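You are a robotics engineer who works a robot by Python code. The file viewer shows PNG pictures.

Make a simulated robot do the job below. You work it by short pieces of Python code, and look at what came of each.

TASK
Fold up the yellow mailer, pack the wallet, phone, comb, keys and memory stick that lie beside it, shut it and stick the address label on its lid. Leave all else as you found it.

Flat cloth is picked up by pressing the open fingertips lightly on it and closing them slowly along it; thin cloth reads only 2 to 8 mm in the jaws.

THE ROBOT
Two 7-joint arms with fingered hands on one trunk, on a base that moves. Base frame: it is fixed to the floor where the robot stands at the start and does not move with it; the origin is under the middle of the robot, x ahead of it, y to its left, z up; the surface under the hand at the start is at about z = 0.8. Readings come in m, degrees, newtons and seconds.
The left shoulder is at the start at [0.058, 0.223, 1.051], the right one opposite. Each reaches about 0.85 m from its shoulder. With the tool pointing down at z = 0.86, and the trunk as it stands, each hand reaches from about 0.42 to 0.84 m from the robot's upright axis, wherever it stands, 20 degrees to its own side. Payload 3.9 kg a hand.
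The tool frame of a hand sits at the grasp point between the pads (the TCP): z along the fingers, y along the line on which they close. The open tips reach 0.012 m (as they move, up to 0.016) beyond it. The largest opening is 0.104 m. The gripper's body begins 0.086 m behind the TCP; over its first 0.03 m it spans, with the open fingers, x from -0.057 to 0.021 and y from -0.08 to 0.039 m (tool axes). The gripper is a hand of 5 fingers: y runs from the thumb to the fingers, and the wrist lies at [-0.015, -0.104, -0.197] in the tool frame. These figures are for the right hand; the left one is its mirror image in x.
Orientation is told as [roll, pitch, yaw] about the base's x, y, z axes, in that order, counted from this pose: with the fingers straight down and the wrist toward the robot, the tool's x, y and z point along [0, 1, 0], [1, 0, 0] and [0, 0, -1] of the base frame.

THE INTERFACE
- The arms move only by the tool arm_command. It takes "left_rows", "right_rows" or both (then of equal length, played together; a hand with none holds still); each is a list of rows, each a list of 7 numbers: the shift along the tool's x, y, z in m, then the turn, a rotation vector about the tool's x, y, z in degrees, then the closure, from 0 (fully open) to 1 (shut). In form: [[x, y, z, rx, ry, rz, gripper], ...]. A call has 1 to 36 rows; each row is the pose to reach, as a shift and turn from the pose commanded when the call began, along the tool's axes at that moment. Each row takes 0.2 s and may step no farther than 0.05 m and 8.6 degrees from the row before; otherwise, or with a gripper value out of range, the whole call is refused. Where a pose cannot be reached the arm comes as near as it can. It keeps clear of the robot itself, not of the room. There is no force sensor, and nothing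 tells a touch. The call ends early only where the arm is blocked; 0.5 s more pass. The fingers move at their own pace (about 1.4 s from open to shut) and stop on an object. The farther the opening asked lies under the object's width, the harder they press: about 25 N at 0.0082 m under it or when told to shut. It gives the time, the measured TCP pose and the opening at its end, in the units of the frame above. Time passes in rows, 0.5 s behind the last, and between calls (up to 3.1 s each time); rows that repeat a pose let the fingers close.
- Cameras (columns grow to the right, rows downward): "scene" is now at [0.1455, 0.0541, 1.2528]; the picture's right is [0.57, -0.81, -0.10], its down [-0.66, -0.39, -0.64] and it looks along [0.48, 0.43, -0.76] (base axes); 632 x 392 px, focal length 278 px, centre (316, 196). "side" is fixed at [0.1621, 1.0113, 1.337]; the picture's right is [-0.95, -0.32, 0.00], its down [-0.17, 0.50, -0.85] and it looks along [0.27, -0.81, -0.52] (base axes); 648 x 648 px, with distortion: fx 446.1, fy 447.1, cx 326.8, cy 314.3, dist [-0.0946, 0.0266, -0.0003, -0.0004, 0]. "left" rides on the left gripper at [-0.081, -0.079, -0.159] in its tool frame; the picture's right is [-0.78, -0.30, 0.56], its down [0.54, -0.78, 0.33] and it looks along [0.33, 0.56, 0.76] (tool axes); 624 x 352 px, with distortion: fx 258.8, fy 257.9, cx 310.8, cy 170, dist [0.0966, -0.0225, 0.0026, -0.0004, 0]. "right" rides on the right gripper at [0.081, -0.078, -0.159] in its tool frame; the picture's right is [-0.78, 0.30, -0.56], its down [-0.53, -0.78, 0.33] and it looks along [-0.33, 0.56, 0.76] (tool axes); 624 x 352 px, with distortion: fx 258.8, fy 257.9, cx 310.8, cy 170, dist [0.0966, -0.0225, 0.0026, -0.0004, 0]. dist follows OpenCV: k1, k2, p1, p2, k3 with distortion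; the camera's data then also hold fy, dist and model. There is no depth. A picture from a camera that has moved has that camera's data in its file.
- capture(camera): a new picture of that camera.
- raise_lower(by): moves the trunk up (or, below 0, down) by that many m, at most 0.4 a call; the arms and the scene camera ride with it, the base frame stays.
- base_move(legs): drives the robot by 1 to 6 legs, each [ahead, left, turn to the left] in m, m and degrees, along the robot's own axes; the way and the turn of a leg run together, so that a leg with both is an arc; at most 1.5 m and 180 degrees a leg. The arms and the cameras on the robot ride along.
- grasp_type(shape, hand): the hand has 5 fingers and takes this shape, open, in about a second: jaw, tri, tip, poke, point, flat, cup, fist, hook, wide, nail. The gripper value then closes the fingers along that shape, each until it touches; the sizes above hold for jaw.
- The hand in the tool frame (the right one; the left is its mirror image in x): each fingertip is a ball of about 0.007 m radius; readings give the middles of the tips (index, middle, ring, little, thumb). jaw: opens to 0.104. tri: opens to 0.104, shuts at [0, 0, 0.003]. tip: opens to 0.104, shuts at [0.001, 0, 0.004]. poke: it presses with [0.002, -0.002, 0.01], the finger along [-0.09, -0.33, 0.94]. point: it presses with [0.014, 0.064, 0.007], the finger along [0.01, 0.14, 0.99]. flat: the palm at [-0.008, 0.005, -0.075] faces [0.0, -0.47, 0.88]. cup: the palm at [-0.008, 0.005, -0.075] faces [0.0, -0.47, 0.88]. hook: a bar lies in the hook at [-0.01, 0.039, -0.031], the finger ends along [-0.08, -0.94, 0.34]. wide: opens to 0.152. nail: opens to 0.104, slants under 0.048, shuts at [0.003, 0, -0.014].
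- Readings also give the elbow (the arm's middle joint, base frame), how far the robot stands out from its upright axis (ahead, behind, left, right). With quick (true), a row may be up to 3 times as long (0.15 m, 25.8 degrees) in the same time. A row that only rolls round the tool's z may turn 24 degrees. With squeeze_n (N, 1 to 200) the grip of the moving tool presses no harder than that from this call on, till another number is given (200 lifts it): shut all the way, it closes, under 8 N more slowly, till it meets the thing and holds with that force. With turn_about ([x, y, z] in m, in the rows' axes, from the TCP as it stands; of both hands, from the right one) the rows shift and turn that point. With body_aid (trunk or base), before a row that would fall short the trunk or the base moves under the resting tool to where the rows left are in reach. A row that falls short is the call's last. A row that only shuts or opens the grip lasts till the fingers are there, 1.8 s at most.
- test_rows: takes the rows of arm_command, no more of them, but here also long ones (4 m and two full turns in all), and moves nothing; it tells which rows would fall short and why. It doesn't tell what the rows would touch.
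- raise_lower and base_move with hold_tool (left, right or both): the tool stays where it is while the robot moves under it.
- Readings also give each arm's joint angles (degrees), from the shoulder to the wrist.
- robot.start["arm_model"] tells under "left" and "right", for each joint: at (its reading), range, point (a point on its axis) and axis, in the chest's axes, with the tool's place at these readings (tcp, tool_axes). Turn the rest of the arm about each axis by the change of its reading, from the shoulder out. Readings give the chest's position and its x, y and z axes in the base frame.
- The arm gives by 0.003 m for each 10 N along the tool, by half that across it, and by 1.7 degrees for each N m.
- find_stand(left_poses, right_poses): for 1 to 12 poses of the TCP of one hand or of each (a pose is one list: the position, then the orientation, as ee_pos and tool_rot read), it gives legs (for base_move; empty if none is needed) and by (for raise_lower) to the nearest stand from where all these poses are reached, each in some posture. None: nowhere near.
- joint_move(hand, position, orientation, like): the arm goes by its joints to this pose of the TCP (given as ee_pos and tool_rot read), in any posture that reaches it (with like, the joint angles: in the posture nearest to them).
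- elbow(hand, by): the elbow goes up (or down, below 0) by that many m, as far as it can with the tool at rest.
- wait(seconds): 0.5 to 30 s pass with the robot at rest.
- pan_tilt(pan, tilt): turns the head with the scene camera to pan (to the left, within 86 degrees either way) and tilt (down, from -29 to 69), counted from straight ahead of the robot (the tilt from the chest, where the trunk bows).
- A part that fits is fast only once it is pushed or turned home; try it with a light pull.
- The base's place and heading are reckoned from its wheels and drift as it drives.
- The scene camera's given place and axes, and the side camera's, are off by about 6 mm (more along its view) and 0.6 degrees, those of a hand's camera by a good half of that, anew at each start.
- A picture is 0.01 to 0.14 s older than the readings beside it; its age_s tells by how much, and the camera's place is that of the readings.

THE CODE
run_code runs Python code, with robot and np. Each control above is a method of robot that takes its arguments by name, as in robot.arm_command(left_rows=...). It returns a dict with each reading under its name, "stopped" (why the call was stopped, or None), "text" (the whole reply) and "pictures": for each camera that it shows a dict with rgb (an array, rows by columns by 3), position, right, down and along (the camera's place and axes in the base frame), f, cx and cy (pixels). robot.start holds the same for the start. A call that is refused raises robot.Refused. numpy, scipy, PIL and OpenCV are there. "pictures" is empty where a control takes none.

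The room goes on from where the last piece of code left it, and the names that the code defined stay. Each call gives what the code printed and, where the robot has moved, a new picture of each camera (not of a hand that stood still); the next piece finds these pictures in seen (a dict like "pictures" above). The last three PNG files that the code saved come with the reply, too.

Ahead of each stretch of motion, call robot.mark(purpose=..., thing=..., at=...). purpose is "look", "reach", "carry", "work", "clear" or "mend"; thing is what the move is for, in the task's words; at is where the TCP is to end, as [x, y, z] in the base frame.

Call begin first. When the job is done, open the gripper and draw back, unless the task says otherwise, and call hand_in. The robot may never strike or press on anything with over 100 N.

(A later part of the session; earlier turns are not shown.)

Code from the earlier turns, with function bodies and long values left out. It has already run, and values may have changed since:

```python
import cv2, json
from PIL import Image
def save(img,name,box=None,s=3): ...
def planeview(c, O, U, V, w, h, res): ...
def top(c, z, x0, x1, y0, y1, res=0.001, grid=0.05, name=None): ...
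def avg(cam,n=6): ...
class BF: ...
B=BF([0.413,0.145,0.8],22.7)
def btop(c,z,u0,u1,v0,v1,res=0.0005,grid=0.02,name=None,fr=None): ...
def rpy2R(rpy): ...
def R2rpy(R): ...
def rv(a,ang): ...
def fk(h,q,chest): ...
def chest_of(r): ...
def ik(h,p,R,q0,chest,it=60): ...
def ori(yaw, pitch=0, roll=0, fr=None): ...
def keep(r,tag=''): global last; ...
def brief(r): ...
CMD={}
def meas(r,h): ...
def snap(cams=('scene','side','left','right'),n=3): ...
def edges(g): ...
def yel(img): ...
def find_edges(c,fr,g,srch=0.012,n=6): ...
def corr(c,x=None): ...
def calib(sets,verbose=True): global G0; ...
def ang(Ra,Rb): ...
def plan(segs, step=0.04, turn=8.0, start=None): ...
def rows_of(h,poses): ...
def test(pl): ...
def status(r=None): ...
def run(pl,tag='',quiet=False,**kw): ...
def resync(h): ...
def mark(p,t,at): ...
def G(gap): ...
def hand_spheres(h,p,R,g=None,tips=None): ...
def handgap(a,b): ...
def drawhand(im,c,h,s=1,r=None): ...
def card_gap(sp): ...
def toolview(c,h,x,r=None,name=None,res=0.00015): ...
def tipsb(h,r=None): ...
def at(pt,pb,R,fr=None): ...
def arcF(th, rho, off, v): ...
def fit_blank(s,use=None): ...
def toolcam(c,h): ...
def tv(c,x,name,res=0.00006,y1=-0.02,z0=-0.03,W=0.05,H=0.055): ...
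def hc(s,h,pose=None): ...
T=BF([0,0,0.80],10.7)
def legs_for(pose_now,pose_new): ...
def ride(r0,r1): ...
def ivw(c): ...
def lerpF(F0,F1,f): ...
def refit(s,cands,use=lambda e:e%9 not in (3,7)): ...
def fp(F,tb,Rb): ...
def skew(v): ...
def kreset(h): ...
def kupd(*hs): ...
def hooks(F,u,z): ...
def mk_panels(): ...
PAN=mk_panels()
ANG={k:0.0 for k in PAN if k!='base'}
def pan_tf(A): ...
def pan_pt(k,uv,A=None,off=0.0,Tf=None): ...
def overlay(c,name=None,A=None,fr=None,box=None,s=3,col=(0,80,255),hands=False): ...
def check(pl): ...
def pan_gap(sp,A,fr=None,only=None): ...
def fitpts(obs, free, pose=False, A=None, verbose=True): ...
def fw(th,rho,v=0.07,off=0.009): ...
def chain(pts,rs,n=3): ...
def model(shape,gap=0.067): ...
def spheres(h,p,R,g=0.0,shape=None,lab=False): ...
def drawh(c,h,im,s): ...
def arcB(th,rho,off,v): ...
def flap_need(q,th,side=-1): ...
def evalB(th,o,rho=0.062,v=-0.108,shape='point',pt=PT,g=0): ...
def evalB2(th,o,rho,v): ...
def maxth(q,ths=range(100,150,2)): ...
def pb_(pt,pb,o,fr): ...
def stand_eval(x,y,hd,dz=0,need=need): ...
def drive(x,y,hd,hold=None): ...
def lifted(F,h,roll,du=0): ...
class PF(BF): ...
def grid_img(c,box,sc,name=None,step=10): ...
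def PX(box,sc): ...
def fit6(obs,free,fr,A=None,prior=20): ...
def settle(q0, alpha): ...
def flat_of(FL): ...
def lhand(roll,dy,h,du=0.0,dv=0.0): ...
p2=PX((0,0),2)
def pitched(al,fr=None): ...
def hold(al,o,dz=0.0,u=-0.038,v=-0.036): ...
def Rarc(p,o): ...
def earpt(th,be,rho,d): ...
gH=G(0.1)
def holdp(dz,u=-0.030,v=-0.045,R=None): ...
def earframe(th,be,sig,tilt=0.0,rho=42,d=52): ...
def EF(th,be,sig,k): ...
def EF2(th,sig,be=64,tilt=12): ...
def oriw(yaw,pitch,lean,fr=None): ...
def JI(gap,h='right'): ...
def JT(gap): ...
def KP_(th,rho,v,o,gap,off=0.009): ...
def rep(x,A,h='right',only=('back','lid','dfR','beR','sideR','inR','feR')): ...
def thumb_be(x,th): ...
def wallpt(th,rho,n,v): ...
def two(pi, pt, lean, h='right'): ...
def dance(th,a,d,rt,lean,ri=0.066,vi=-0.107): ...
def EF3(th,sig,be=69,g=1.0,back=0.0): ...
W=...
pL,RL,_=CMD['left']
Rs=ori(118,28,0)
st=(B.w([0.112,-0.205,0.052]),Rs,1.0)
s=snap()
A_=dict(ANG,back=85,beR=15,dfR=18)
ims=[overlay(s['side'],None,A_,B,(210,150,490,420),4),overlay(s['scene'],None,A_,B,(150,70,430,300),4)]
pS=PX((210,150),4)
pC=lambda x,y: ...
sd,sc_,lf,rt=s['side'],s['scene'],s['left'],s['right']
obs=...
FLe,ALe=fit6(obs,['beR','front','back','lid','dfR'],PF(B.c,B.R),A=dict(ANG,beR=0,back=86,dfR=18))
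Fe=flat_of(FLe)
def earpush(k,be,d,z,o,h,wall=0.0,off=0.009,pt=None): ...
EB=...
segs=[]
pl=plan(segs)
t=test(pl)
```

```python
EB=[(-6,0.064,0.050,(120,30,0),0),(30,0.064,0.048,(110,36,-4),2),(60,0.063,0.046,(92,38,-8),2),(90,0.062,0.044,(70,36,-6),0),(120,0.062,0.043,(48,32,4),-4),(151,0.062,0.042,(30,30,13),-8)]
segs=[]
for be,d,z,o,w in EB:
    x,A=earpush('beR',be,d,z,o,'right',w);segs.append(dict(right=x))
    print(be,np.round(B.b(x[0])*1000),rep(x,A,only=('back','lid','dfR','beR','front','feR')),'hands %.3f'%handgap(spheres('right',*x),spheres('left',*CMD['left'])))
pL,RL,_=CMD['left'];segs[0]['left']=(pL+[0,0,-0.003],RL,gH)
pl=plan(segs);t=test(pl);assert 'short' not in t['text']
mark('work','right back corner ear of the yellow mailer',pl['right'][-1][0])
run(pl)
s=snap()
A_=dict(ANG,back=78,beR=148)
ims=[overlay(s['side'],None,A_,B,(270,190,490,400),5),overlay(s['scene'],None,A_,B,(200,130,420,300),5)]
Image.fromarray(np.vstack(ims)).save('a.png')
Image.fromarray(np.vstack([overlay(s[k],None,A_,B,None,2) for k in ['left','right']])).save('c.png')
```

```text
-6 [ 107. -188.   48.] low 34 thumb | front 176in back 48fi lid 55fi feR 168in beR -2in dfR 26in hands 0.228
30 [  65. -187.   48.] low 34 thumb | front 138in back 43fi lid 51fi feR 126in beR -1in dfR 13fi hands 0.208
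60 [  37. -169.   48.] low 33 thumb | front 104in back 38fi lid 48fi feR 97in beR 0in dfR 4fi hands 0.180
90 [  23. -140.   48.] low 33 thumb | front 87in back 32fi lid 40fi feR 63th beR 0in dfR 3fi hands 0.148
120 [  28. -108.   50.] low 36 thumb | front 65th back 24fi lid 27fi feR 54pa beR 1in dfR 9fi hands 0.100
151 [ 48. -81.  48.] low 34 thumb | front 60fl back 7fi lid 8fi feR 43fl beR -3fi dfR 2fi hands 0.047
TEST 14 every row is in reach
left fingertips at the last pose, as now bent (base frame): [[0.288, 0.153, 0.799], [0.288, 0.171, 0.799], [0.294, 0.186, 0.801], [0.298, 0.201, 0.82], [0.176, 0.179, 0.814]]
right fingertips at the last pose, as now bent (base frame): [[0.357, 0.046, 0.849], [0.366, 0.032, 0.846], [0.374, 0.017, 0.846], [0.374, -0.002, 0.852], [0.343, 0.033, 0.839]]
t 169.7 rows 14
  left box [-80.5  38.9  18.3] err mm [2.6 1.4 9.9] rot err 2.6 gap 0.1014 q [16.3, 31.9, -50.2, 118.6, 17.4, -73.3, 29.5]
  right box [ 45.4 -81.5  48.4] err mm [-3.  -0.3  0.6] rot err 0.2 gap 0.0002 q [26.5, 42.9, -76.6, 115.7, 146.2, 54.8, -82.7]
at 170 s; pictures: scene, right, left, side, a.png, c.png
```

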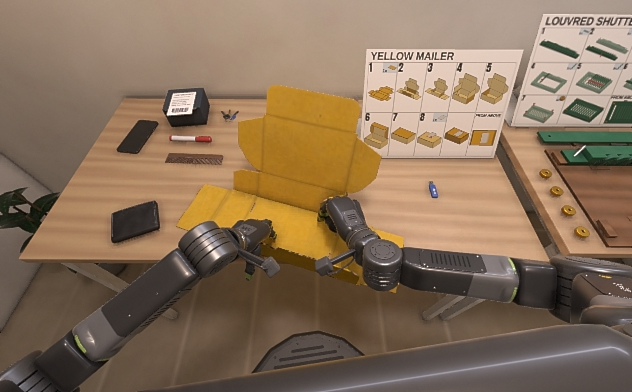

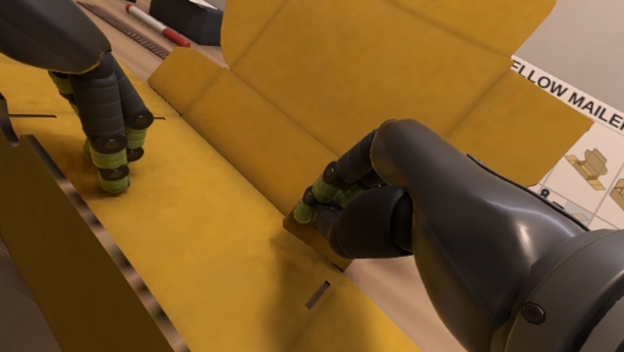

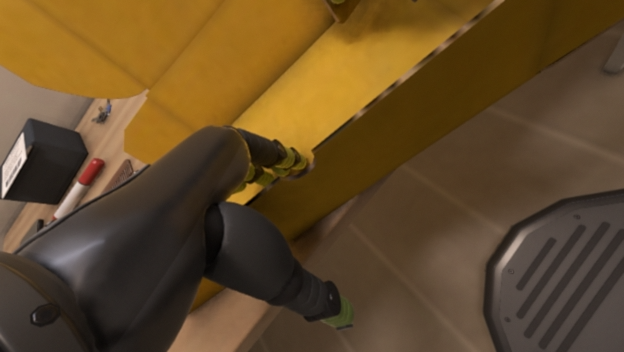

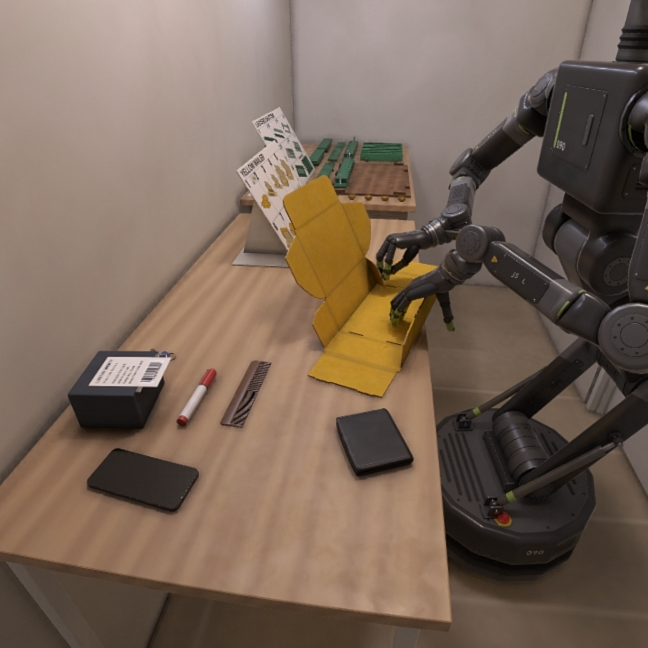

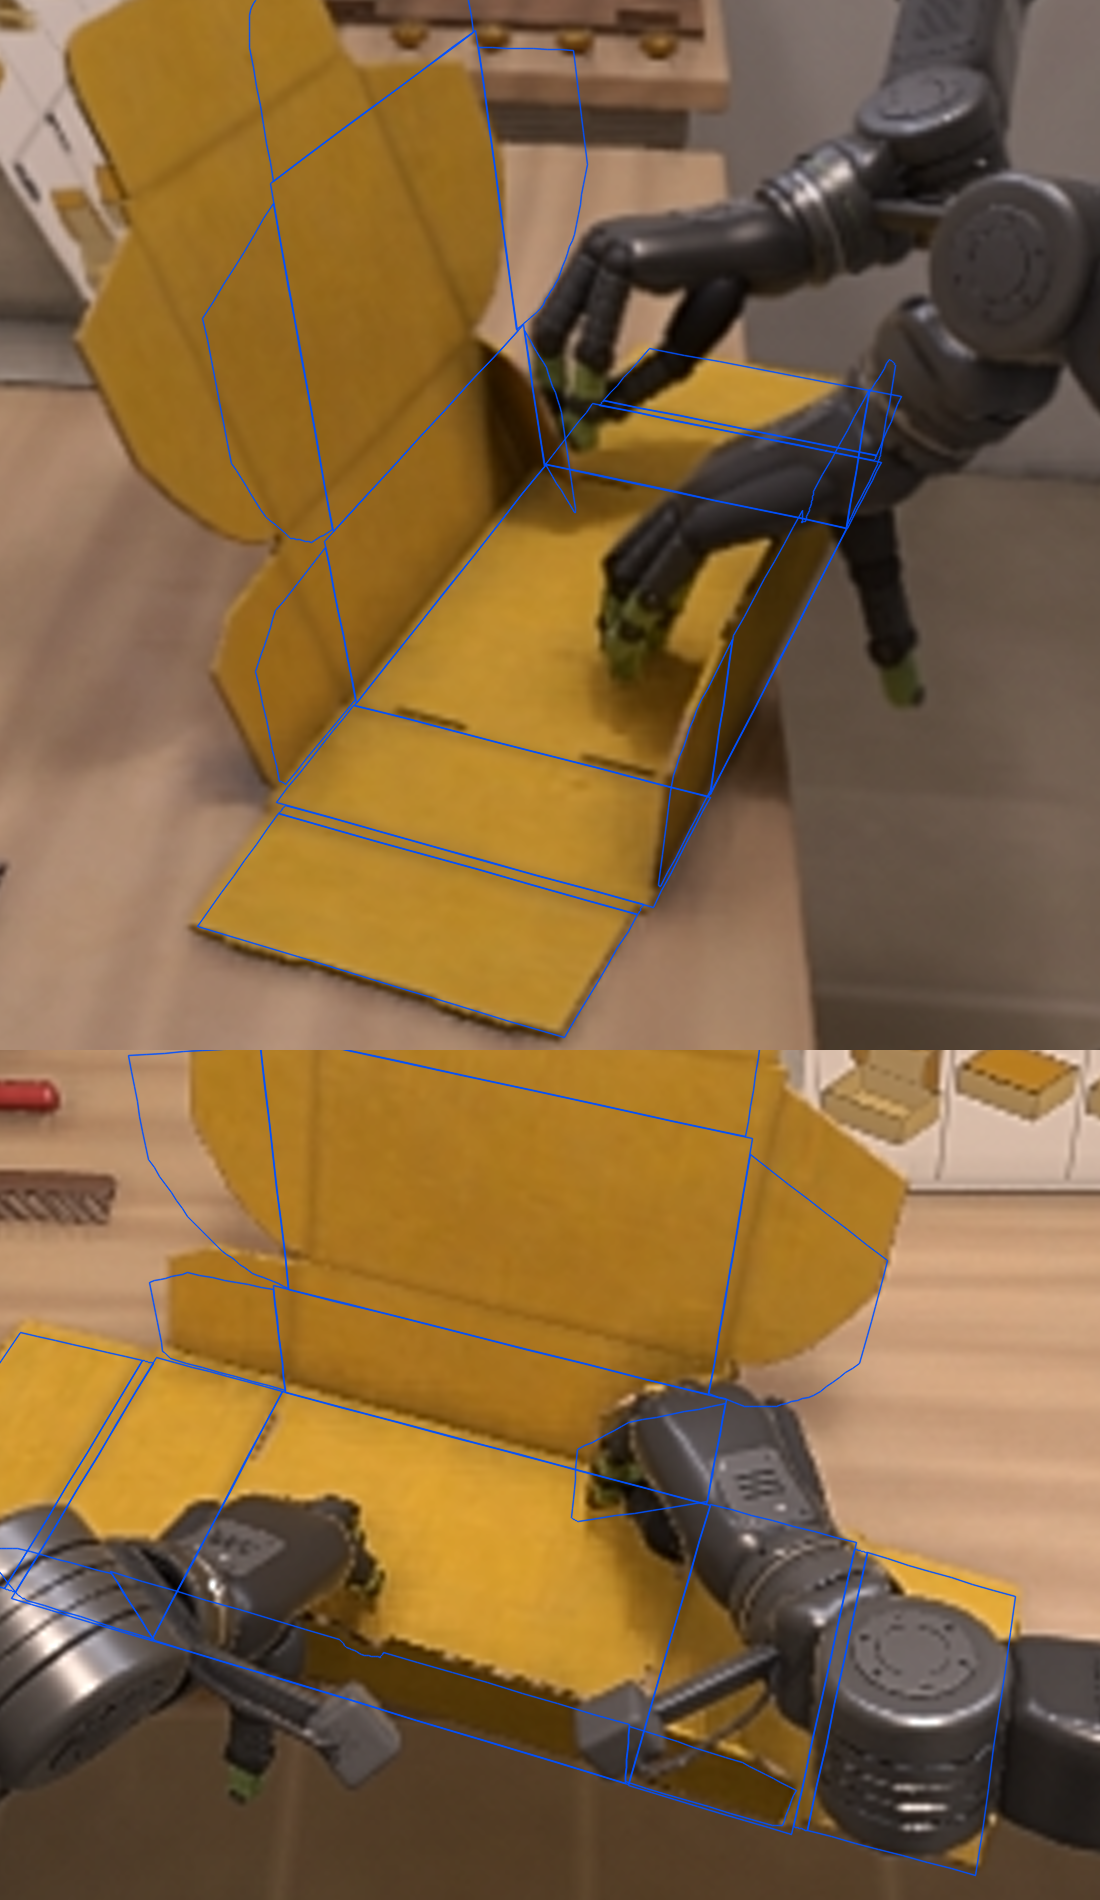

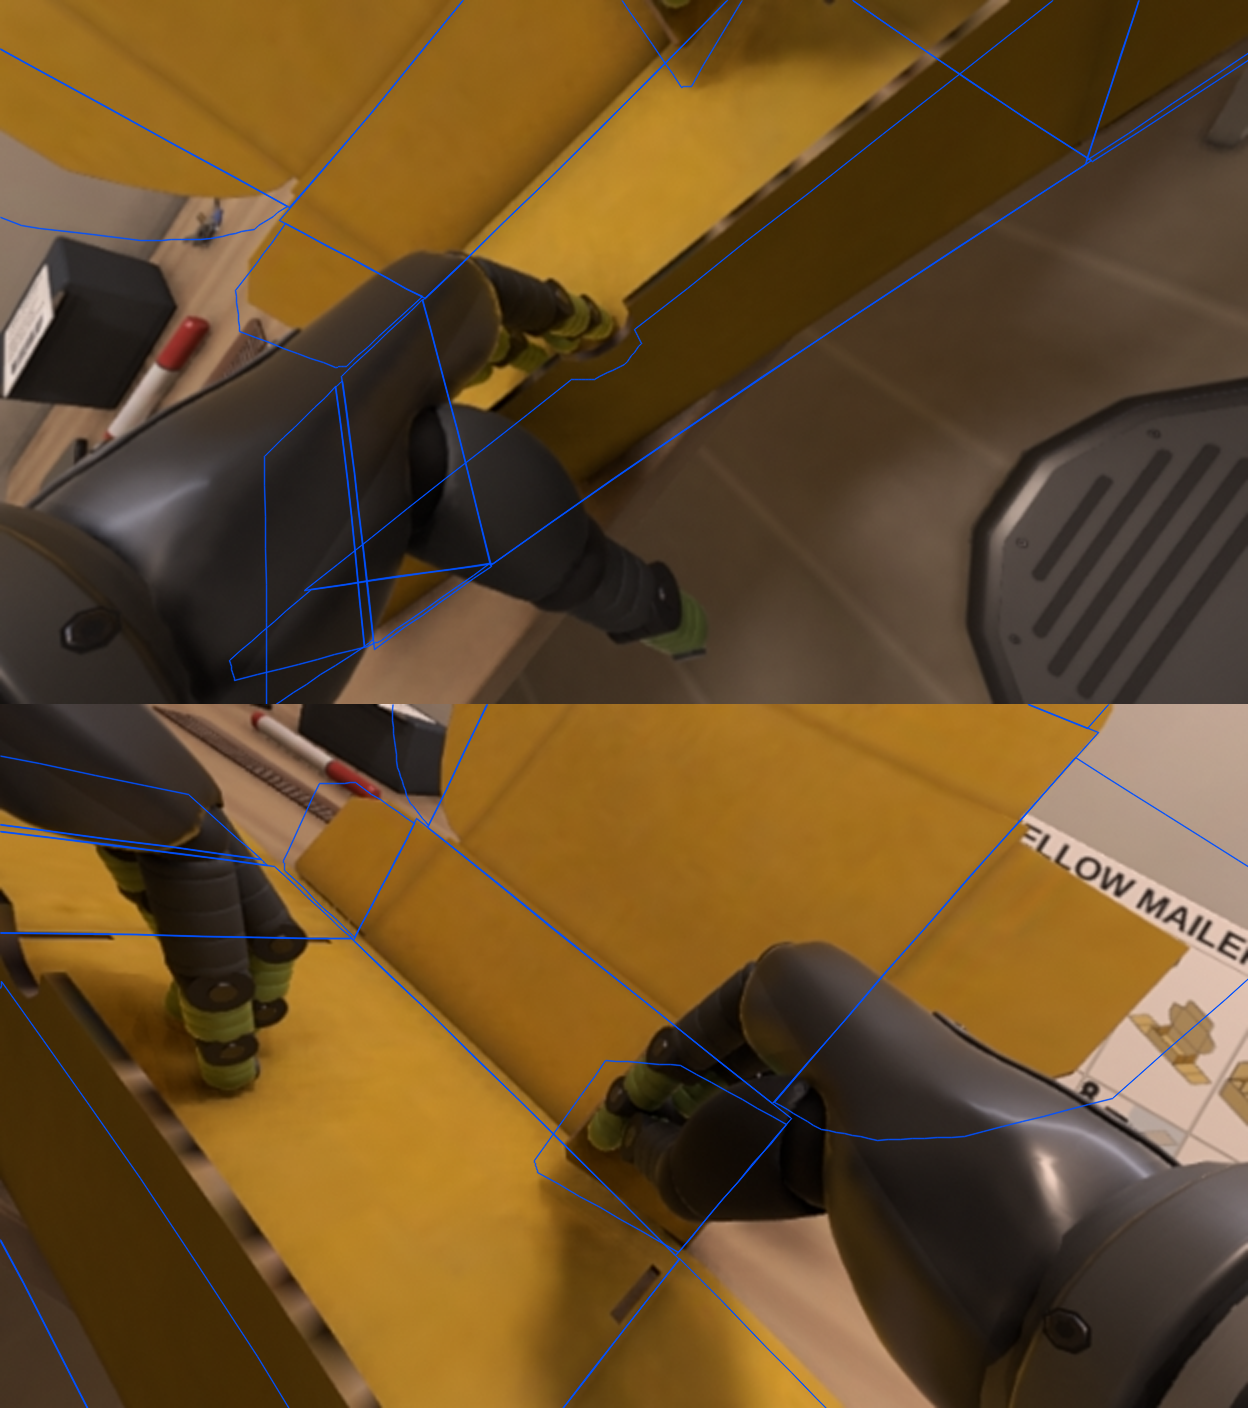

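```python
pS=PX((270,190),5);pC=lambda x,y:PX((200,130),5)(x,y-1050)
sd,sc_,lf,rt=s['side'],s['scene'],s['left'],s['right']
obs=[(sd,'inL',(72.7,286),pS(190,926)),(sd,'inL',(-72.7,286),pS(560,1035)),(sd,'dfL',(280,183),pS(77,340)),(sd,'beL',(137,197),pS(212,671)),(sd,'dfR',(280,-183),pS(461,63)),(sd,'inR',(72.7,-286),pS(644,347)),(sd,'back',(157,-122),pS(477,340)),
(sc_,'inL',(72.7,286),pC(24,1322)),(sc_,'dfR',(280,-183),pC(908,1185)),(sc_,'inR',(72.7,-286),pC(1017,1589)),(sc_,'beL',(137,197),pC(168,1260)),(rt,'beR',(83,-196),p2(567,1155-704)),(rt,'base',(79,-124),p2(685,1250-704)),(rt,'beL',(137,197),p2(347,798-704)),(rt,'dfR',(280,-183),p2(1189,948-704)),(lf,'beR',(83,-196),p2(680,45)),(rt,'front',(-156,-10.5),p2(58,975-704))]
FLf,ALf=fit6(obs,['beR','front','back','lid','dfR'],PF(B.c,B.R),A=dict(ANG,beR=140,back=61))
Ff=flat_of(FLf);print(T.b(Ff.c),Ff.yaw)
pm,Rm=meas(last,'right');Rk,tk=pan_tf(ALf)['beR']
print('right tips on ear',np.round((FLf.b(np.array(last['right_fingertips'])@Rm.T+pm)-tk)@Rk*1000,1))
q,lab=spheres('right',pm,Rm,1.0,lab=True);l=(FLf.b(q[:,:3])-tk)@Rk*1000
for i in range(len(q)):
    if l[i,2]+q[i,3]*1000>-4 and l[i,0]<160: print(lab[i],np.round(l[i]),q[i,3])
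Image.fromarray(np.vstack([overlay(s[k],None,ALf,FLf,None,2) for k in ['left','right']])).save('c.png')
```

```text
T [333.2277  60.5576   1.3533] rpy [-0.1 -0.2 -5.9] {'beR': 137.5, 'front': 91.0, 'back': 61.1, 'lid': 3.8, 'dfR': 17.6} res 2.6 0.86
[0.3332 0.0606 0.    ] -5.911657298599262
right tips on ear [[  98.9 -194.7   -9.2]
 [ 102.6 -176.2  -10. ]
 [ 106.3 -162.1  -13. ]
 [ 117.8 -148.9  -21.9]
 [ 105.3 -187.3  -10.5]]
index [ 121. -197.  -10.] 0.008
index [ 113. -196.   -8.] 0.00775
index [ 104. -195.   -5.] 0.0075
fing [ 122. -180.  -11.] 0.008
fing [ 114. -179.   -9.] 0.00775
fing [ 106. -178.   -6.] 0.0075
fing [ 110. -162.  -11.] 0.0075
at 170 s; pictures: c.png
```

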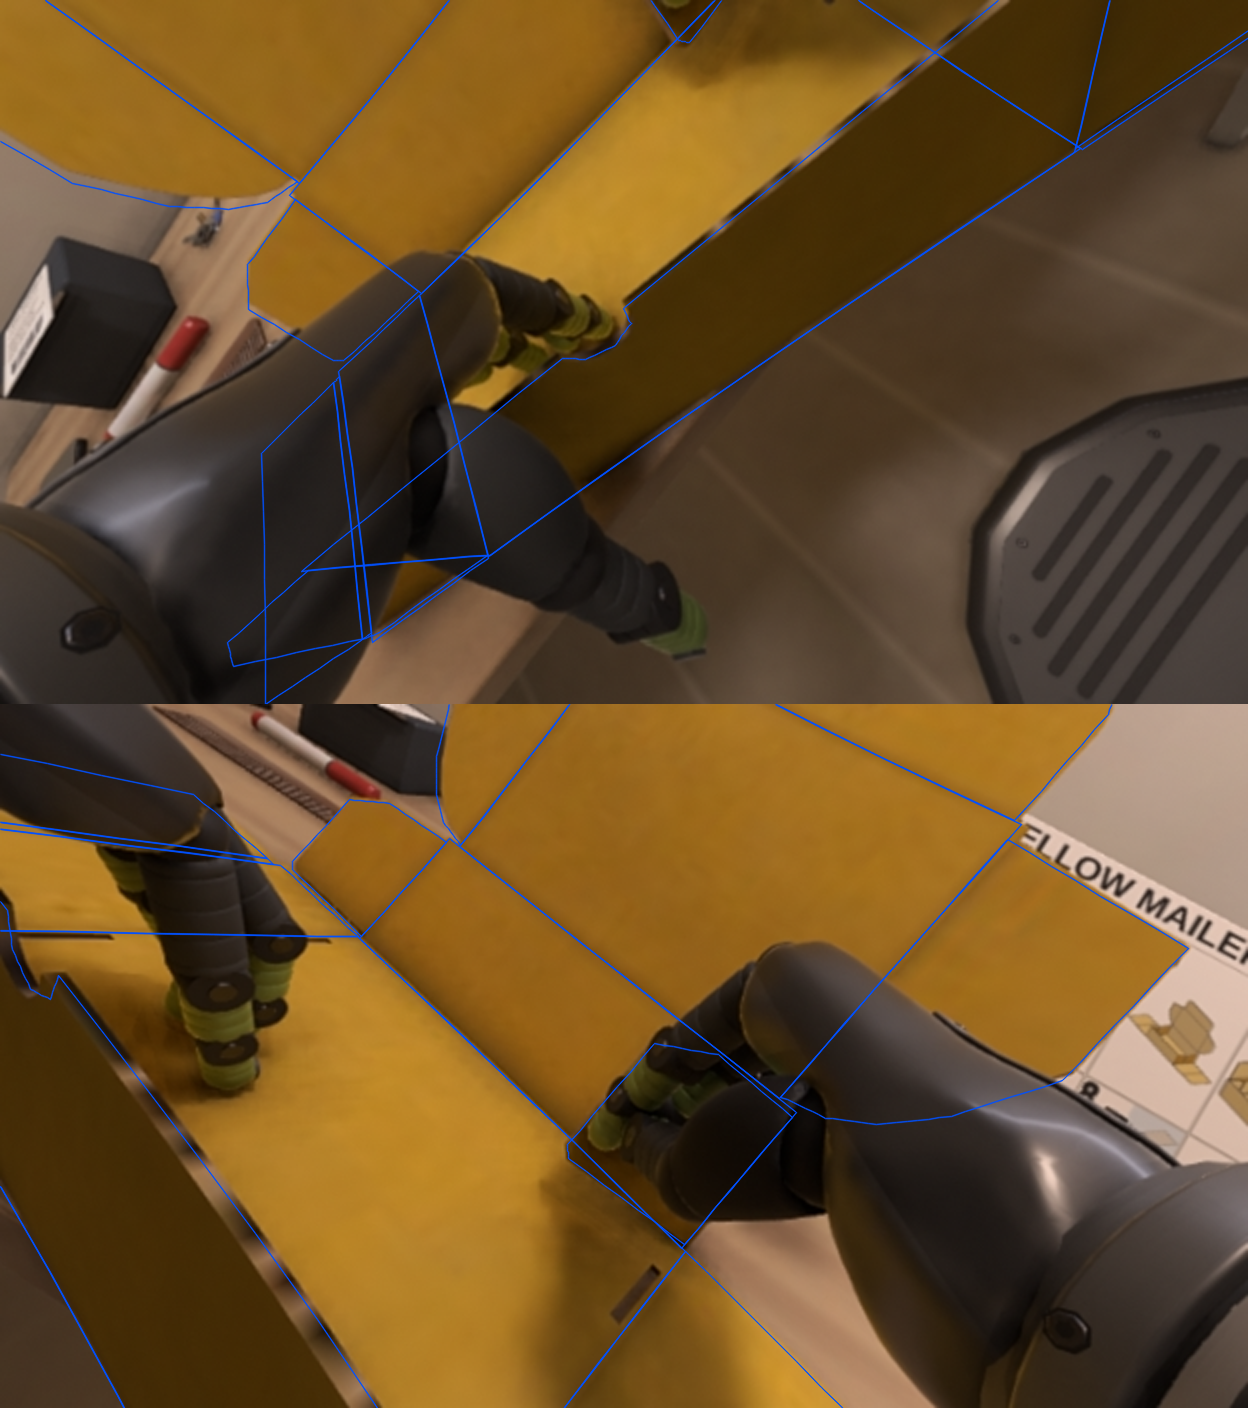

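```python
import inspect
snap()
status()
print(ANG)
print(CMD)
```

```text
left box [-80.5  38.9  18.3] err mm [2.6 1.4 9.9] rot err 2.6 gap 0.1014 q [16.3, 31.9, -50.2, 118.6, 17.4, -73.3, 29.5]
  right box [ 45.4 -81.5  48.4] err mm [-3.  -0.3  0.6] rot err 0.2 gap 0.0002 q [26.5, 42.9, -76.6, 115.7, 146.2, 54.8, -82.7]
{'front': 89, 'back': 85.5, 'lid': 1, 'tuck': 0.0, 'feL': 0.0, 'beL': 0.0, 'dfL': 0.0, 'sideL': 0.0, 'stripL': 0.0, 'inL': 0.0, 'feR': 0.0, 'beR': -3, 'dfR': 19, 'sideR': 0.0, 'stripR': 0.0, 'inR': 0.0}
{'left': [array([0.2339, 0.1682, 0.8089]), array([[ 0.1732,  0.9775, -0.12  ],
       [ 0.9849, -0.1719,  0.0211],
       [ 0.    , -0.1219, -0.9925]]), 0.038461538461538325], 'right': [array([0.352 , 0.0362, 0.8483]), array([[-0.4974,  0.7919,  0.3544],
       [ 0.8454,  0.3506,  0.4029],
       [ 0.1948,  0.5   , -0.8438]]), 1.0]}
at 170 s; pictures: none, as the robot has not moved
```

```python
S=snap()
print(type(S))
try:
    print(S.keys())
except Exception as e: print(e)
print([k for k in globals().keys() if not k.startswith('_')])
```

```text
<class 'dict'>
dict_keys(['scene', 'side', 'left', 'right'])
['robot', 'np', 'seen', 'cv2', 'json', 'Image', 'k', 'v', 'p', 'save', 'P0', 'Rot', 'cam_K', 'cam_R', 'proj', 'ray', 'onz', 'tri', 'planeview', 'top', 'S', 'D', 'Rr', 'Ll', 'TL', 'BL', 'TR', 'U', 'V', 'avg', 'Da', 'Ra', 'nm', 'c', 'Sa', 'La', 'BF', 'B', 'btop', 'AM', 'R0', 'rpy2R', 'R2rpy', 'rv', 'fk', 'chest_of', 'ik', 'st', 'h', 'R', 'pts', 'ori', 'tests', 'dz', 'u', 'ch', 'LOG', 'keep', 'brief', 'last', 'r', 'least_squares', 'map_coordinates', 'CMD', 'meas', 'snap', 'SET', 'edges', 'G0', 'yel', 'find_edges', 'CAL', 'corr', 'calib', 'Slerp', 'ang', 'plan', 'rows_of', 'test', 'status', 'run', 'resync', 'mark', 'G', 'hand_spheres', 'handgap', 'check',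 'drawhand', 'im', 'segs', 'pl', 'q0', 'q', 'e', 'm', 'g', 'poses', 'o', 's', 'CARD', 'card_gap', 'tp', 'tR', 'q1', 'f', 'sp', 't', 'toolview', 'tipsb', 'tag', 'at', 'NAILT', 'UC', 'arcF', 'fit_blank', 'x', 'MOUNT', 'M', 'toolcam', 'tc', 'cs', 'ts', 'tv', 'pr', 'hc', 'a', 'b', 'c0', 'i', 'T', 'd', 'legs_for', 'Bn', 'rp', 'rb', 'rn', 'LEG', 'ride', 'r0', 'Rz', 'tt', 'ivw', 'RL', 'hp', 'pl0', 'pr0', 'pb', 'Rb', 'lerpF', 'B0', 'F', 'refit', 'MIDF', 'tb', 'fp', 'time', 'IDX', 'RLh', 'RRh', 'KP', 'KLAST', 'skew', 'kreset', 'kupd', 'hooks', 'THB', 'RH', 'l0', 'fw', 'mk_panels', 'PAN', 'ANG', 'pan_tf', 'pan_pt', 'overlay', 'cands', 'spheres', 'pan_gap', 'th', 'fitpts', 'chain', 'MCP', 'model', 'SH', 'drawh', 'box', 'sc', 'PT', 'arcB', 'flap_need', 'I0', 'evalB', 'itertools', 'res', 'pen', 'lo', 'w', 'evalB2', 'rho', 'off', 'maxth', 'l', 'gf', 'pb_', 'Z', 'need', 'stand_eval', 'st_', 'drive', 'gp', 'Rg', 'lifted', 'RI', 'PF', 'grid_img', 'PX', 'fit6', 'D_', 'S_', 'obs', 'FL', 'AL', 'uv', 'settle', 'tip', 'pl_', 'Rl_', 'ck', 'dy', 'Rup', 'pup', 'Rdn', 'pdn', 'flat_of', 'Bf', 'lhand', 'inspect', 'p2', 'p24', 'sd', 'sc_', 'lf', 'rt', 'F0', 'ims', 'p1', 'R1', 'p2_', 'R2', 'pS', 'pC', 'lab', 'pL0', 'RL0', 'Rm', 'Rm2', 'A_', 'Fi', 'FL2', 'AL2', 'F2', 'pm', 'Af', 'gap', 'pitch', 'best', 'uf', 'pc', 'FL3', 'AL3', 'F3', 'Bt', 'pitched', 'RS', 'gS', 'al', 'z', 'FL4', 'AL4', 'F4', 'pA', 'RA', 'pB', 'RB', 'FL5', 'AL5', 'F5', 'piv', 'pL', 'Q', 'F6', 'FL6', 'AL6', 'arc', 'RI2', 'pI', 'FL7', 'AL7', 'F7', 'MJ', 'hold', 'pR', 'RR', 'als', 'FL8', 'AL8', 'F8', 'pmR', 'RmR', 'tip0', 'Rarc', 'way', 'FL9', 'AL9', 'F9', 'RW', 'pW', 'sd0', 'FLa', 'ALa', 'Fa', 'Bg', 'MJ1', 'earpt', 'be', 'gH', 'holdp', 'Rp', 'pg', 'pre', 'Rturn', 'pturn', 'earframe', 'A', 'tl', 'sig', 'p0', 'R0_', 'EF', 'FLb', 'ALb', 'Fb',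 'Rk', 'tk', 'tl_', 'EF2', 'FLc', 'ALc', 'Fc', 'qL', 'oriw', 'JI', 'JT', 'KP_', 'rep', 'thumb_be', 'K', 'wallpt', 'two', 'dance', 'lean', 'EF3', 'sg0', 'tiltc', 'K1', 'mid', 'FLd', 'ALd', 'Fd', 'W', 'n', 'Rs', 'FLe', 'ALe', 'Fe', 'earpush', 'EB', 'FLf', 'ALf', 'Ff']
at 170 s; pictures: none, as the robot has not moved
```

```python
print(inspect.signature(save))
B.set(Ff.c,Ff.yaw)
print(B.c,B.yaw)
for c in ['scene','side','right']:
    im=S[c]['rgb']
    Image.fromarray(cv2.resize(im,None,fx=2,fy=2,interpolation=cv2.INTER_CUBIC)).save(f'{c}2.png')
import dis
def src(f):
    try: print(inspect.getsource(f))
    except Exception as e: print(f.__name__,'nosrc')
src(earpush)
```

```text
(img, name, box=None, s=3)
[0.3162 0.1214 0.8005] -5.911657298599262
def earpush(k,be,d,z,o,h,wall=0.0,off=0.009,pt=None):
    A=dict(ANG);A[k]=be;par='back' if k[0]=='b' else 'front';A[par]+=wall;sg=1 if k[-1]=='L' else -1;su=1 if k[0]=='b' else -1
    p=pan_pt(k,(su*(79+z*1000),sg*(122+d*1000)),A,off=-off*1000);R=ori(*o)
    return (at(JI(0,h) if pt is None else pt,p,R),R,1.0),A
at 170 s; pictures: scene2.png, side2.png, right2.png
```

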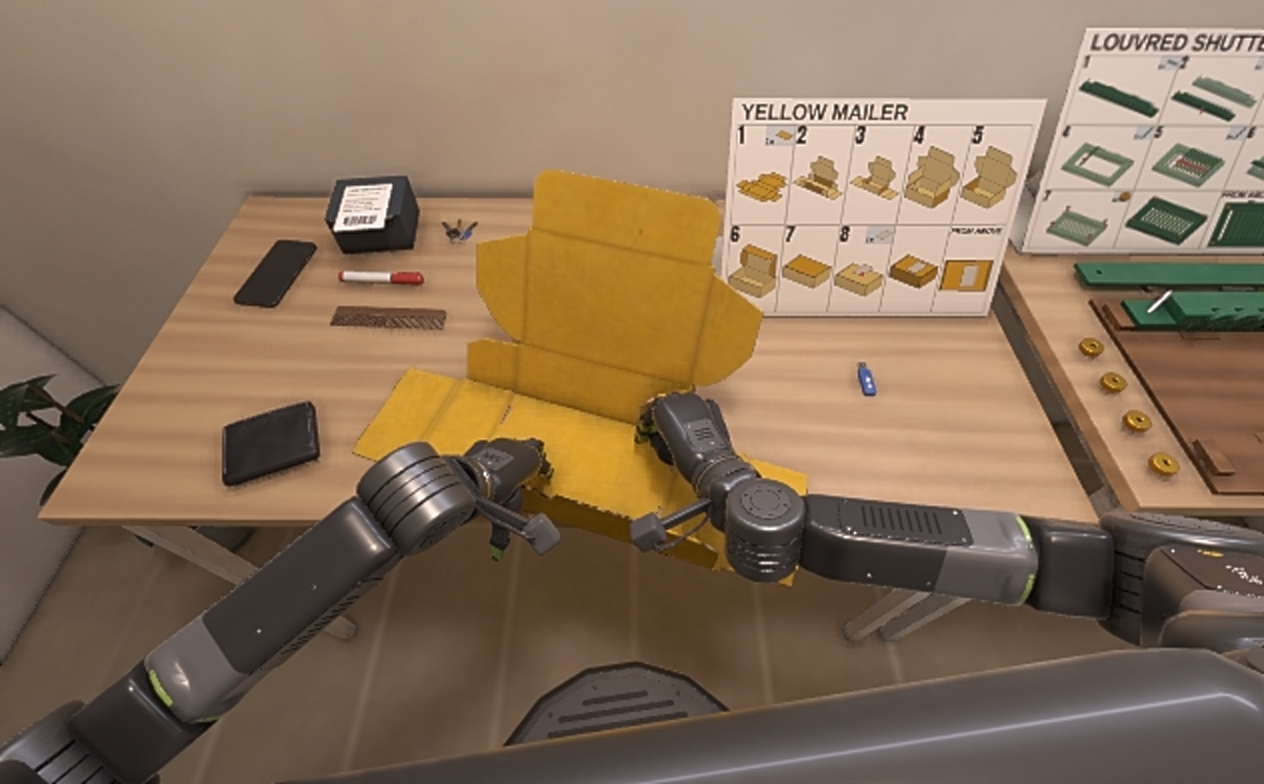

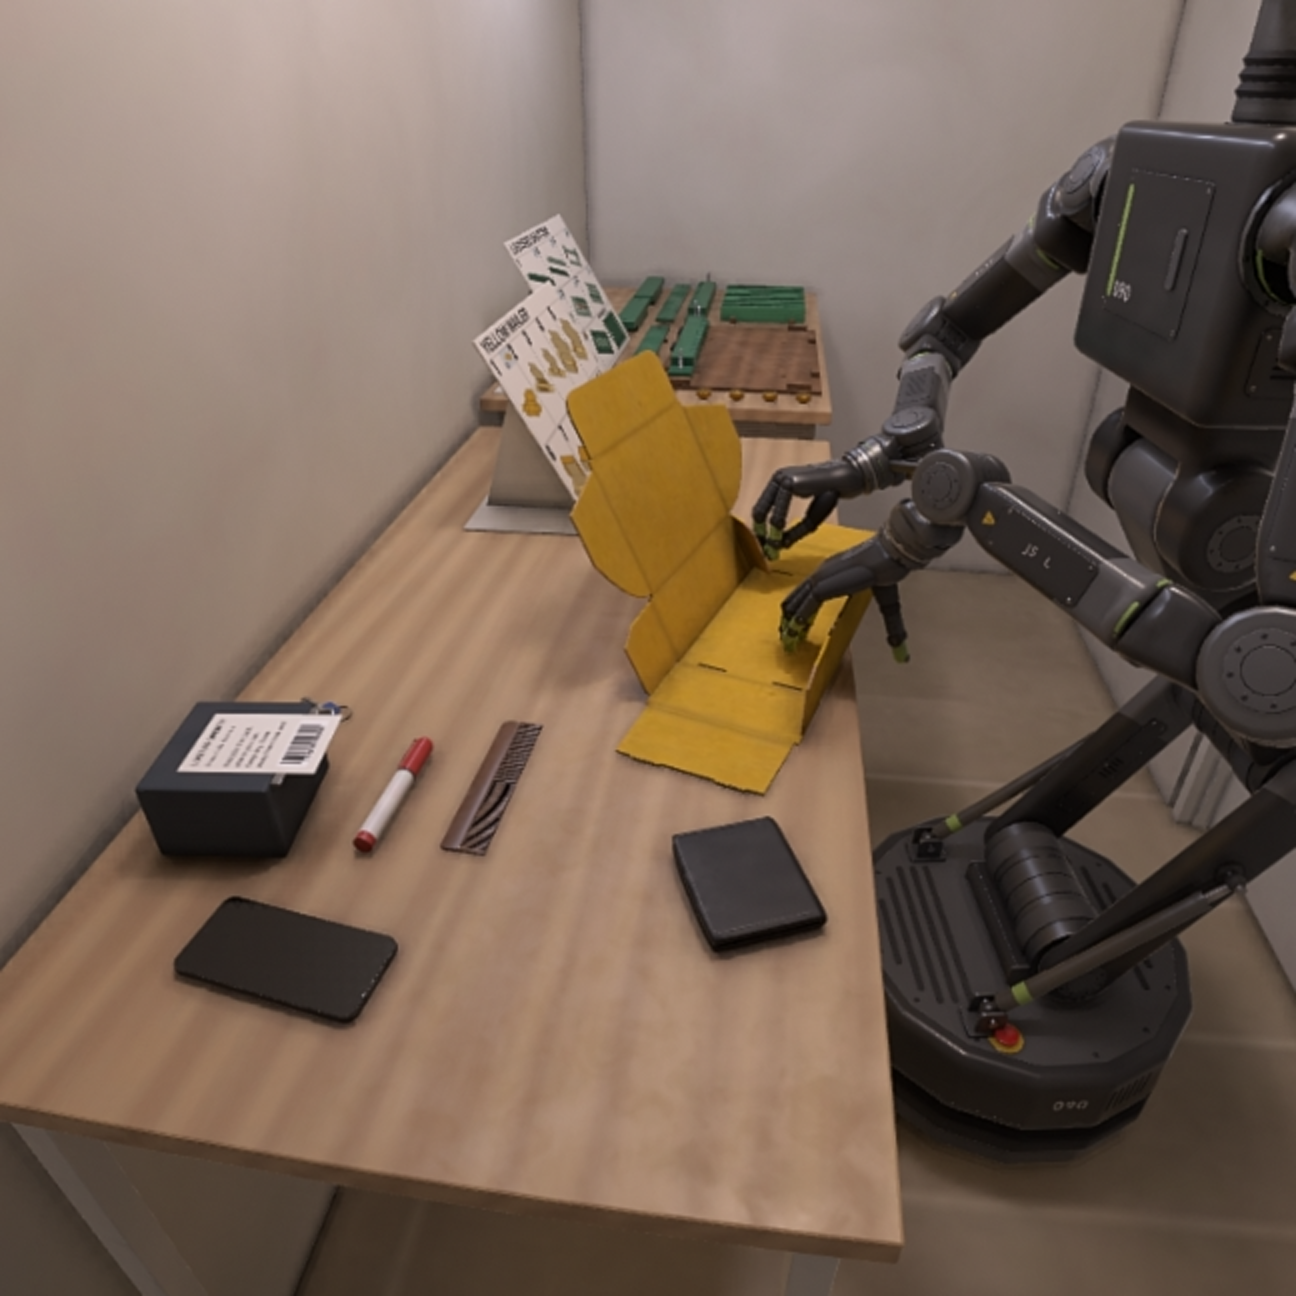

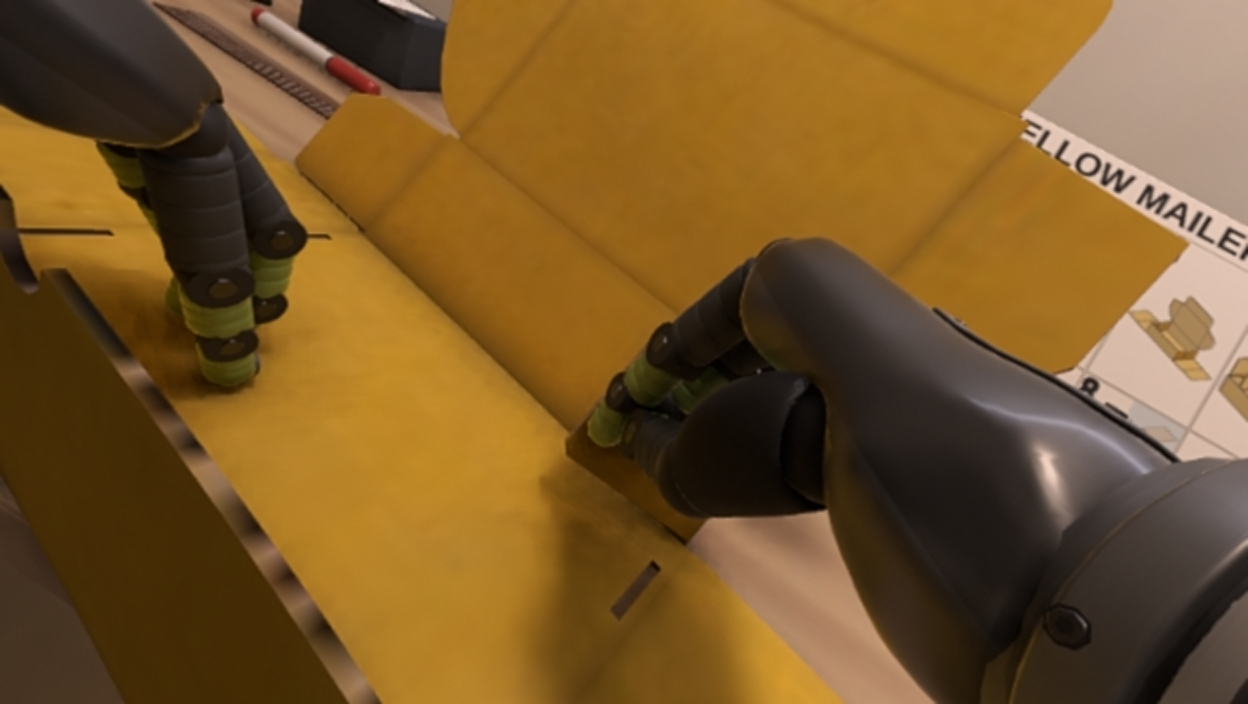

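```python
print(ALf)
x0=(meas(last,'right')[0],meas(last,'right')[1],1.0)
A=dict(ANG,back=ALf['back'],beR=ALf['beR'])
print(rep(x0,A))
def need_be(x,A,k='beR',h='right'):
    q,lab=spheres(h,*x,lab=True)
    for be in np.arange(170,60,-0.5):
        a=dict(A);a[k]=be;g=pan_gap(q,a,only=[k])[k]
        if g[0]<=0:
            Rk,tk=pan_tf(a)[k];l=(B.b(q[g[1],:3])-tk)@Rk*1000
            return be,lab[g[1]],np.round(abs(l[1])-122),np.round(abs(l[0])-79)
for d in [(0,0,0),(0,0,-8),(0,-6,-8),(-3,-10,-10),(0,-10,-10),(0,-10,0)]:
    x=(x0[0]+B.R@np.array(d)/1000,x0[1],1.0)
    print(d,[need_be(x,dict(A,back=w)) for w in (58,61,64,68)],rep(x,A))
```

```text
{'front': np.float64(90.96713146355616), 'back': np.float64(61.10940948097964), 'lid': np.float64(3.784133087037642), 'tuck': 0.0, 'feL': 0.0, 'beL': 0.0, 'dfL': 0.0, 'sideL': 0.0, 'stripL': 0.0, 'inL': 0.0, 'feR': 0.0, 'beR': np.float64(137.51902661721493), 'dfR': np.float64(17.620369343383345), 'sideR': 0.0, 'stripR': 0.0, 'inR': 0.0}
low 34 thumb | back 28fi lid 37fi feR 40fl beR -2in dfR 31fi sideR 43fi inR 98fi
(0, 0, 0) [(np.float64(138.0), np.str_('index'), np.float64(74.0), np.float64(24.0)), (np.float64(139.0), np.str_('index'), np.float64(73.0), np.float64(27.0)), (np.float64(140.0), np.str_('fing'), np.float64(55.0), np.float64(30.0)), (np.float64(141.5), np.str_('fing'), np.float64(54.0), np.float64(33.0))] low 34 thumb | back 28fi lid 37fi feR 40fl beR -2in dfR 31fi sideR 43fi inR 98fi
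(0, 0, -8) [(np.float64(141.0), np.str_('fing'), np.float64(54.0), np.float64(19.0)), (np.float64(141.5), np.str_('fing'), np.float64(54.0), np.float64(21.0)), (np.float64(142.5), np.str_('fing'), np.float64(53.0), np.float64(23.0)), (np.float64(144.0), np.str_('fing'), np.float64(51.0), np.float64(26.0))] low 26 thumb | back 24fi lid 34fi feR 34fl beR -4in dfR 29fi sideR 36fi inR 94fi
(0, -6, -8) [(np.float64(137.5), np.str_('index'), np.float64(67.0), np.float64(17.0)), (np.float64(138.0), np.str_('index'), np.float64(66.0), np.float64(20.0)), (np.float64(138.5), np.str_('index'), np.float64(66.0), np.float64(22.0)), (np.float64(140.0), np.str_('fing'), np.float64(47.0), np.float64(26.0))] low 26 thumb | back 24fi lid 36fi feR 35fl beR 0in dfR 28fi sideR 33fi inR 88fi
(-3, -10, -10) [(np.float64(134.0), np.str_('index'), np.float64(66.0), np.float64(14.0)), (np.float64(134.5), np.str_('index'), np.float64(65.0), np.float64(16.0)), (np.float64(135.0), np.str_('index'), np.float64(65.0), np.float64(19.0)), (np.float64(136.0), np.str_('index'), np.float64(63.0), np.float64(23.0))] low 24 thumb | back 26fi lid 39fi feR 32fl beR 4in dfR 31fi sideR 30fi inR 84fi
(0, -10, -10) [(np.float64(135.5), np.str_('index'), np.float64(64.0), np.float64(15.0)), (np.float64(136.0), np.str_('index'), np.float64(63.0), np.float64(18.0)), (np.float64(137.0), np.str_('index'), np.float64(62.0), np.float64(20.0)), (np.float64(138.0), np.str_('index'), np.float64(61.0), np.float64(24.0))] low 24 thumb | back 23fi lid 36fi feR 34fl beR 2in dfR 28fi sideR 30fi inR 84fi
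(0, -10, 0) [(np.float64(132.5), np.str_('index'), np.float64(68.0), np.float64(24.0)), (np.float64(133.0), np.str_('index'), np.float64(67.0), np.float64(27.0)), (np.float64(134.0), np.str_('index'), np.float64(66.0), np.float64(29.0)), (np.float64(135.5), np.str_('index'), np.float64(64.0), np.float64(33.0))] low 34 thumb | back 28fi lid 39fi feR 42fl beR 5in dfR 29fi sideR 39fi inR 89fi
at 170 s; pictures: none, as the robot has not moved
```

```python
top=(CMD['right'][0]+B.R@np.array([1,0,-10])/1000,CMD['right'][1],1.0)
rel=[]
for be,w,z,o in [(125,-14,0.024,(28,30,10)),(105,-6,0.028,(25,30,5)),(86,0,0.034,(22,30,0))]:
    x,A=earpush('beR',be,0.066,z,o,'right',w);rel.append(x);print('rel',be,np.round(B.b(x[0])*1000),rep(x,A))
A91=dict(ANG,beR=91)
up=(at(JI(0),[-0.02,-0.165,0.085],ori(20,30,0)),ori(20,30,0),1.0)
ov=(at(JI(0),[-0.095,-0.175,0.092],ori(15,30,0)),ori(15,30,0),1.0)
dn=(at(JI(0),[-0.104,-0.174,0.04],ori(12,32,0)),ori(12,32,0),1.0)
for x in (up,ov,dn): print(rep(x,A91,only=('front','feR','beR','sideR','dfR')))
ANG['beR']=91
FE=[]
for be,w,d,z,o in [(0,0,0.052,0.026,(12,33,0)),(25,2,0.052,0.024,(22,33,0)),(50,2,0.052,0.022,(36,33,0)),(75,0,0.052,0.022,(52,33,0)),(100,-4,0.052,0.022,(68,32,3)),(125,-10,0.054,0.022,(82,30,8)),(146,-15,0.056,0.022,(92,30,12))]:
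    x,A=earpush('feR',be,d,z,o,'right',w);FE.append(x);print(be,np.round(B.b(x[0])*1000),rep(x,A,only=('front','feR','beR','sideR','back','dfR')))
pl=plan([dict(right=top,n=2)]+[dict(right=x,step=0.02) for x in rel]+[dict(right=up),dict(right=ov),dict(right=dn)]+[dict(right=x) for x in FE])
check(pl);t=test(pl)
```

```text
rel 125 [  27. -100.   40.] low 26 thumb | back 34fi lid 41fi feR 27fl beR 1in dfR 30fi sideR 31th inR 77fi
rel 105 [  15. -122.   39.] low 25 thumb | back 48fi lid 53fi feR 27pa beR 1in dfR 36fi sideR 23th inR 61fi
rel 86 [  12. -144.   39.] low 25 thumb | back 55fi lid 58in feR 26th beR -2in dfR 35fi sideR 23th inR 50fi
low 70 thumb | front 58th feR 25th beR 48in dfR 65fi sideR 68th
low 77 thumb | front 48in feR 16in beR 112in dfR 142fi sideR 80th
low 24 thumb | front 45in feR 10fi beR 114in dfR 162fi sideR 35fi
0 [ -95. -181.   25.] low 11 thumb | front 41in back 168in feR -6fi beR 99in dfR 151fi sideR 17fi
25 [ -70. -181.   23.] low 9 thumb | front 41in back 145fi feR -2in beR 79in dfR 125fi sideR 7th
50 [ -47. -172.   21.] low 6 thumb | front 40in back 118fi feR -2in beR 56in dfR 97fi sideR 5th
75 [ -32. -154.   22.] low 8 thumb | front 41in back 89fi feR -3in beR 32fi dfR 69fi sideR 6th
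100 [ -26. -132.   26.] low 11 thumb | front 44in back 60fi feR -2in beR 4fi dfR 47fi sideR 10th
125 [ -30. -107.   30.] low 16 thumb | front 41in back 54fi feR 1in beR 1fi dfR 43fi sideR 17th
146 [-41. -88.  30.] low 16 thumb | front 30in back 58fi feR 1in beR 16pa dfR 37fl sideR 24th
min hand gap 0.047 at row 4
TEST 29 right hand would fall short: row 12, 13, 14, 15, 16, 17 (row 12: the arm would meet the robot's body; short by 0.012 m and 1.0 degrees; another posture of the arm reaches the last pose; with body_aid the robot looks for a place from which the rows are in reach)
right fingertips at the last pose, as now bent (base frame): [[0.259, 0.039, 0.828], [0.278, 0.042, 0.826], [0.294, 0.042, 0.827], [0.311, 0.039, 0.836], [0.269, 0.041, 0.833]]
at 170 s; pictures: scene, side
```

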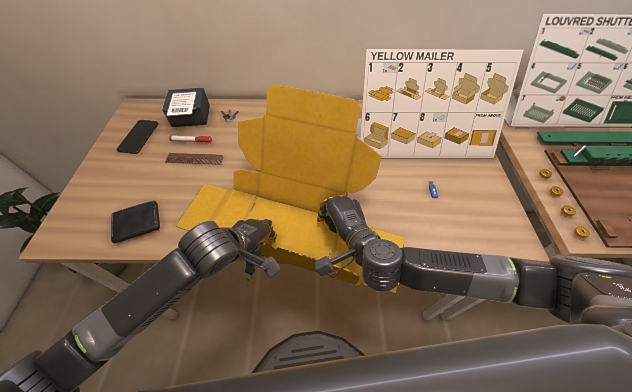

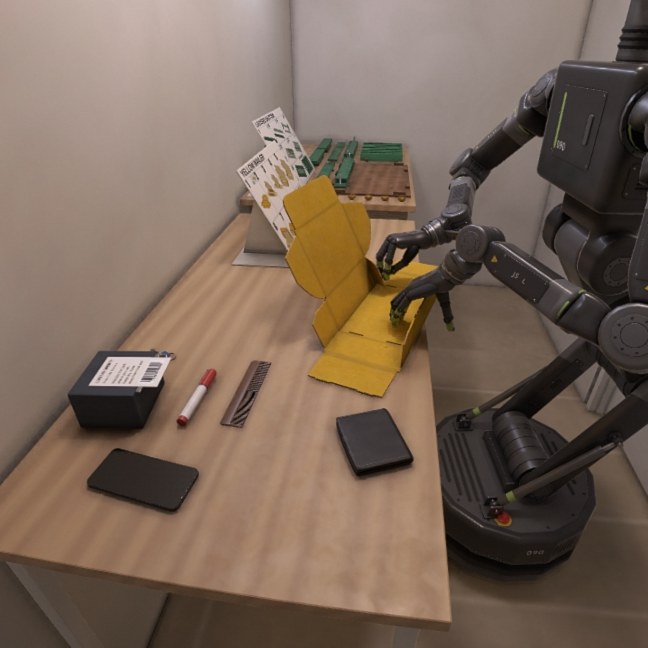

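```python
def earpose(k,be,d,z,o,h,wall=0.0,extra=0.0,pt=None):
    off=0.04
    for i in range(12):
        x,A=earpush(k,be,d,z,o,h,wall,off,pt);q=spheres(h,*x)
        Rk,tk=pan_tf(A)[k];l=(B.b(q[:,:3])-tk)@Rk*1000;cn=np.array(PAN[k][3],np.float32)
        dd=np.array([max(0,-cv2.pointPolygonTest(cn,(float(a),float(b)),True)) for a,b,_ in l])
        g=(np.hypot(dd,l[:,2]-0.75)-q[:,3]*1000-0.75).min()
        off-=g/1000*0.9
        if abs(g)<0.2: break
    return earpush(k,be,d,z,o,h,wall,off+extra,pt)
FE=[]
for be,w,d,z,o in [(0,0,0.032,0.026,(45,25,0)),(25,2,0.040,0.025,(50,27,0)),(50,2,0.048,0.024,(56,28,0)),(75,0,0.052,0.023,(64,30,0)),(100,-4,0.052,0.022,(74,30,3)),(125,-10,0.054,0.022,(84,30,8)),(146,-15,0.056,0.022,(92,30,12))]:
    x,A=earpose('feR',be,d,z,o,'right',w);FE.append(x);print(be,np.round(B.b(x[0])*1000),rep(x,A,only=('front','feR','beR','sideR','back','dfR')))
dn=(FE[0][0]+B.R@[-0.010,0,0.010],FE[0][1],1.0);ov=(FE[0][0]+B.R@[-0.004,-0.008,0.068],FE[0][1],1.0)
up=(at(JI(0),[-0.02,-0.165,0.085],ori(35,27,0)),ori(35,27,0),1.0)
for x in (up,ov,dn): print(rep(x,ANG,only=('front','feR','beR','sideR','dfR')))
pl=plan([dict(right=top,n=2)]+[dict(right=x,step=0.02) for x in rel]+[dict(right=up),dict(right=ov),dict(right=dn)]+[dict(right=x) for x in FE])
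check(pl);t=test(pl)
```

```text
0 [-123. -164.   26.] low 12 thumb | front 35in back 173fi feR 0fi beR 104fi dfR 152fi sideR 26fi
25 [ -87. -179.   25.] low 11 thumb | front 32in back 145fi feR 0fi beR 84fi dfR 120fi sideR 13th
50 [ -52. -175.   24.] low 10 thumb | front 37in back 111fi feR 0fi beR 57fi dfR 86fi sideR 8th
75 [ -31. -159.   24.] low 9 thumb | front 43in back 82fi feR 0in beR 31fi dfR 61fi sideR 8th
100 [ -24. -135.   26.] low 12 thumb | front 45in back 56fi feR 0in beR 3fi dfR 41fi sideR 10th
125 [ -30. -106.   30.] low 16 thumb | front 40in back 53fi feR 0in beR 3fi dfR 42pa sideR 17th
146 [-42. -88.  30.] low 16 thumb | front 30in back 58fi feR 0in beR 16pa dfR 38fl sideR 24th
low 71 thumb | front 66in feR 34th beR 48in dfR 54fi sideR 69th
low 80 thumb | front 54in feR 28fi beR 125fi dfR 147fi sideR 90fi
low 22 thumb | front 41fi feR 13fi beR 114fi dfR 160fi sideR 40fi
min hand gap 0.047 at row 4
TEST 26 right hand would fall short: row 13 (row 13: joint 4 at its end (1 is at the shoulder); short by 0.006 m and 1.0 degrees; another posture of the arm reaches the last pose; with body_aid the robot looks for a place from which the rows are in reach)
right fingertips at the last pose, as now bent (base frame): [[0.259, 0.039, 0.828], [0.278, 0.043, 0.826], [0.294, 0.043, 0.826], [0.311, 0.04, 0.835], [0.268, 0.042, 0.832]]
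at 170 s; pictures: scene, side
```

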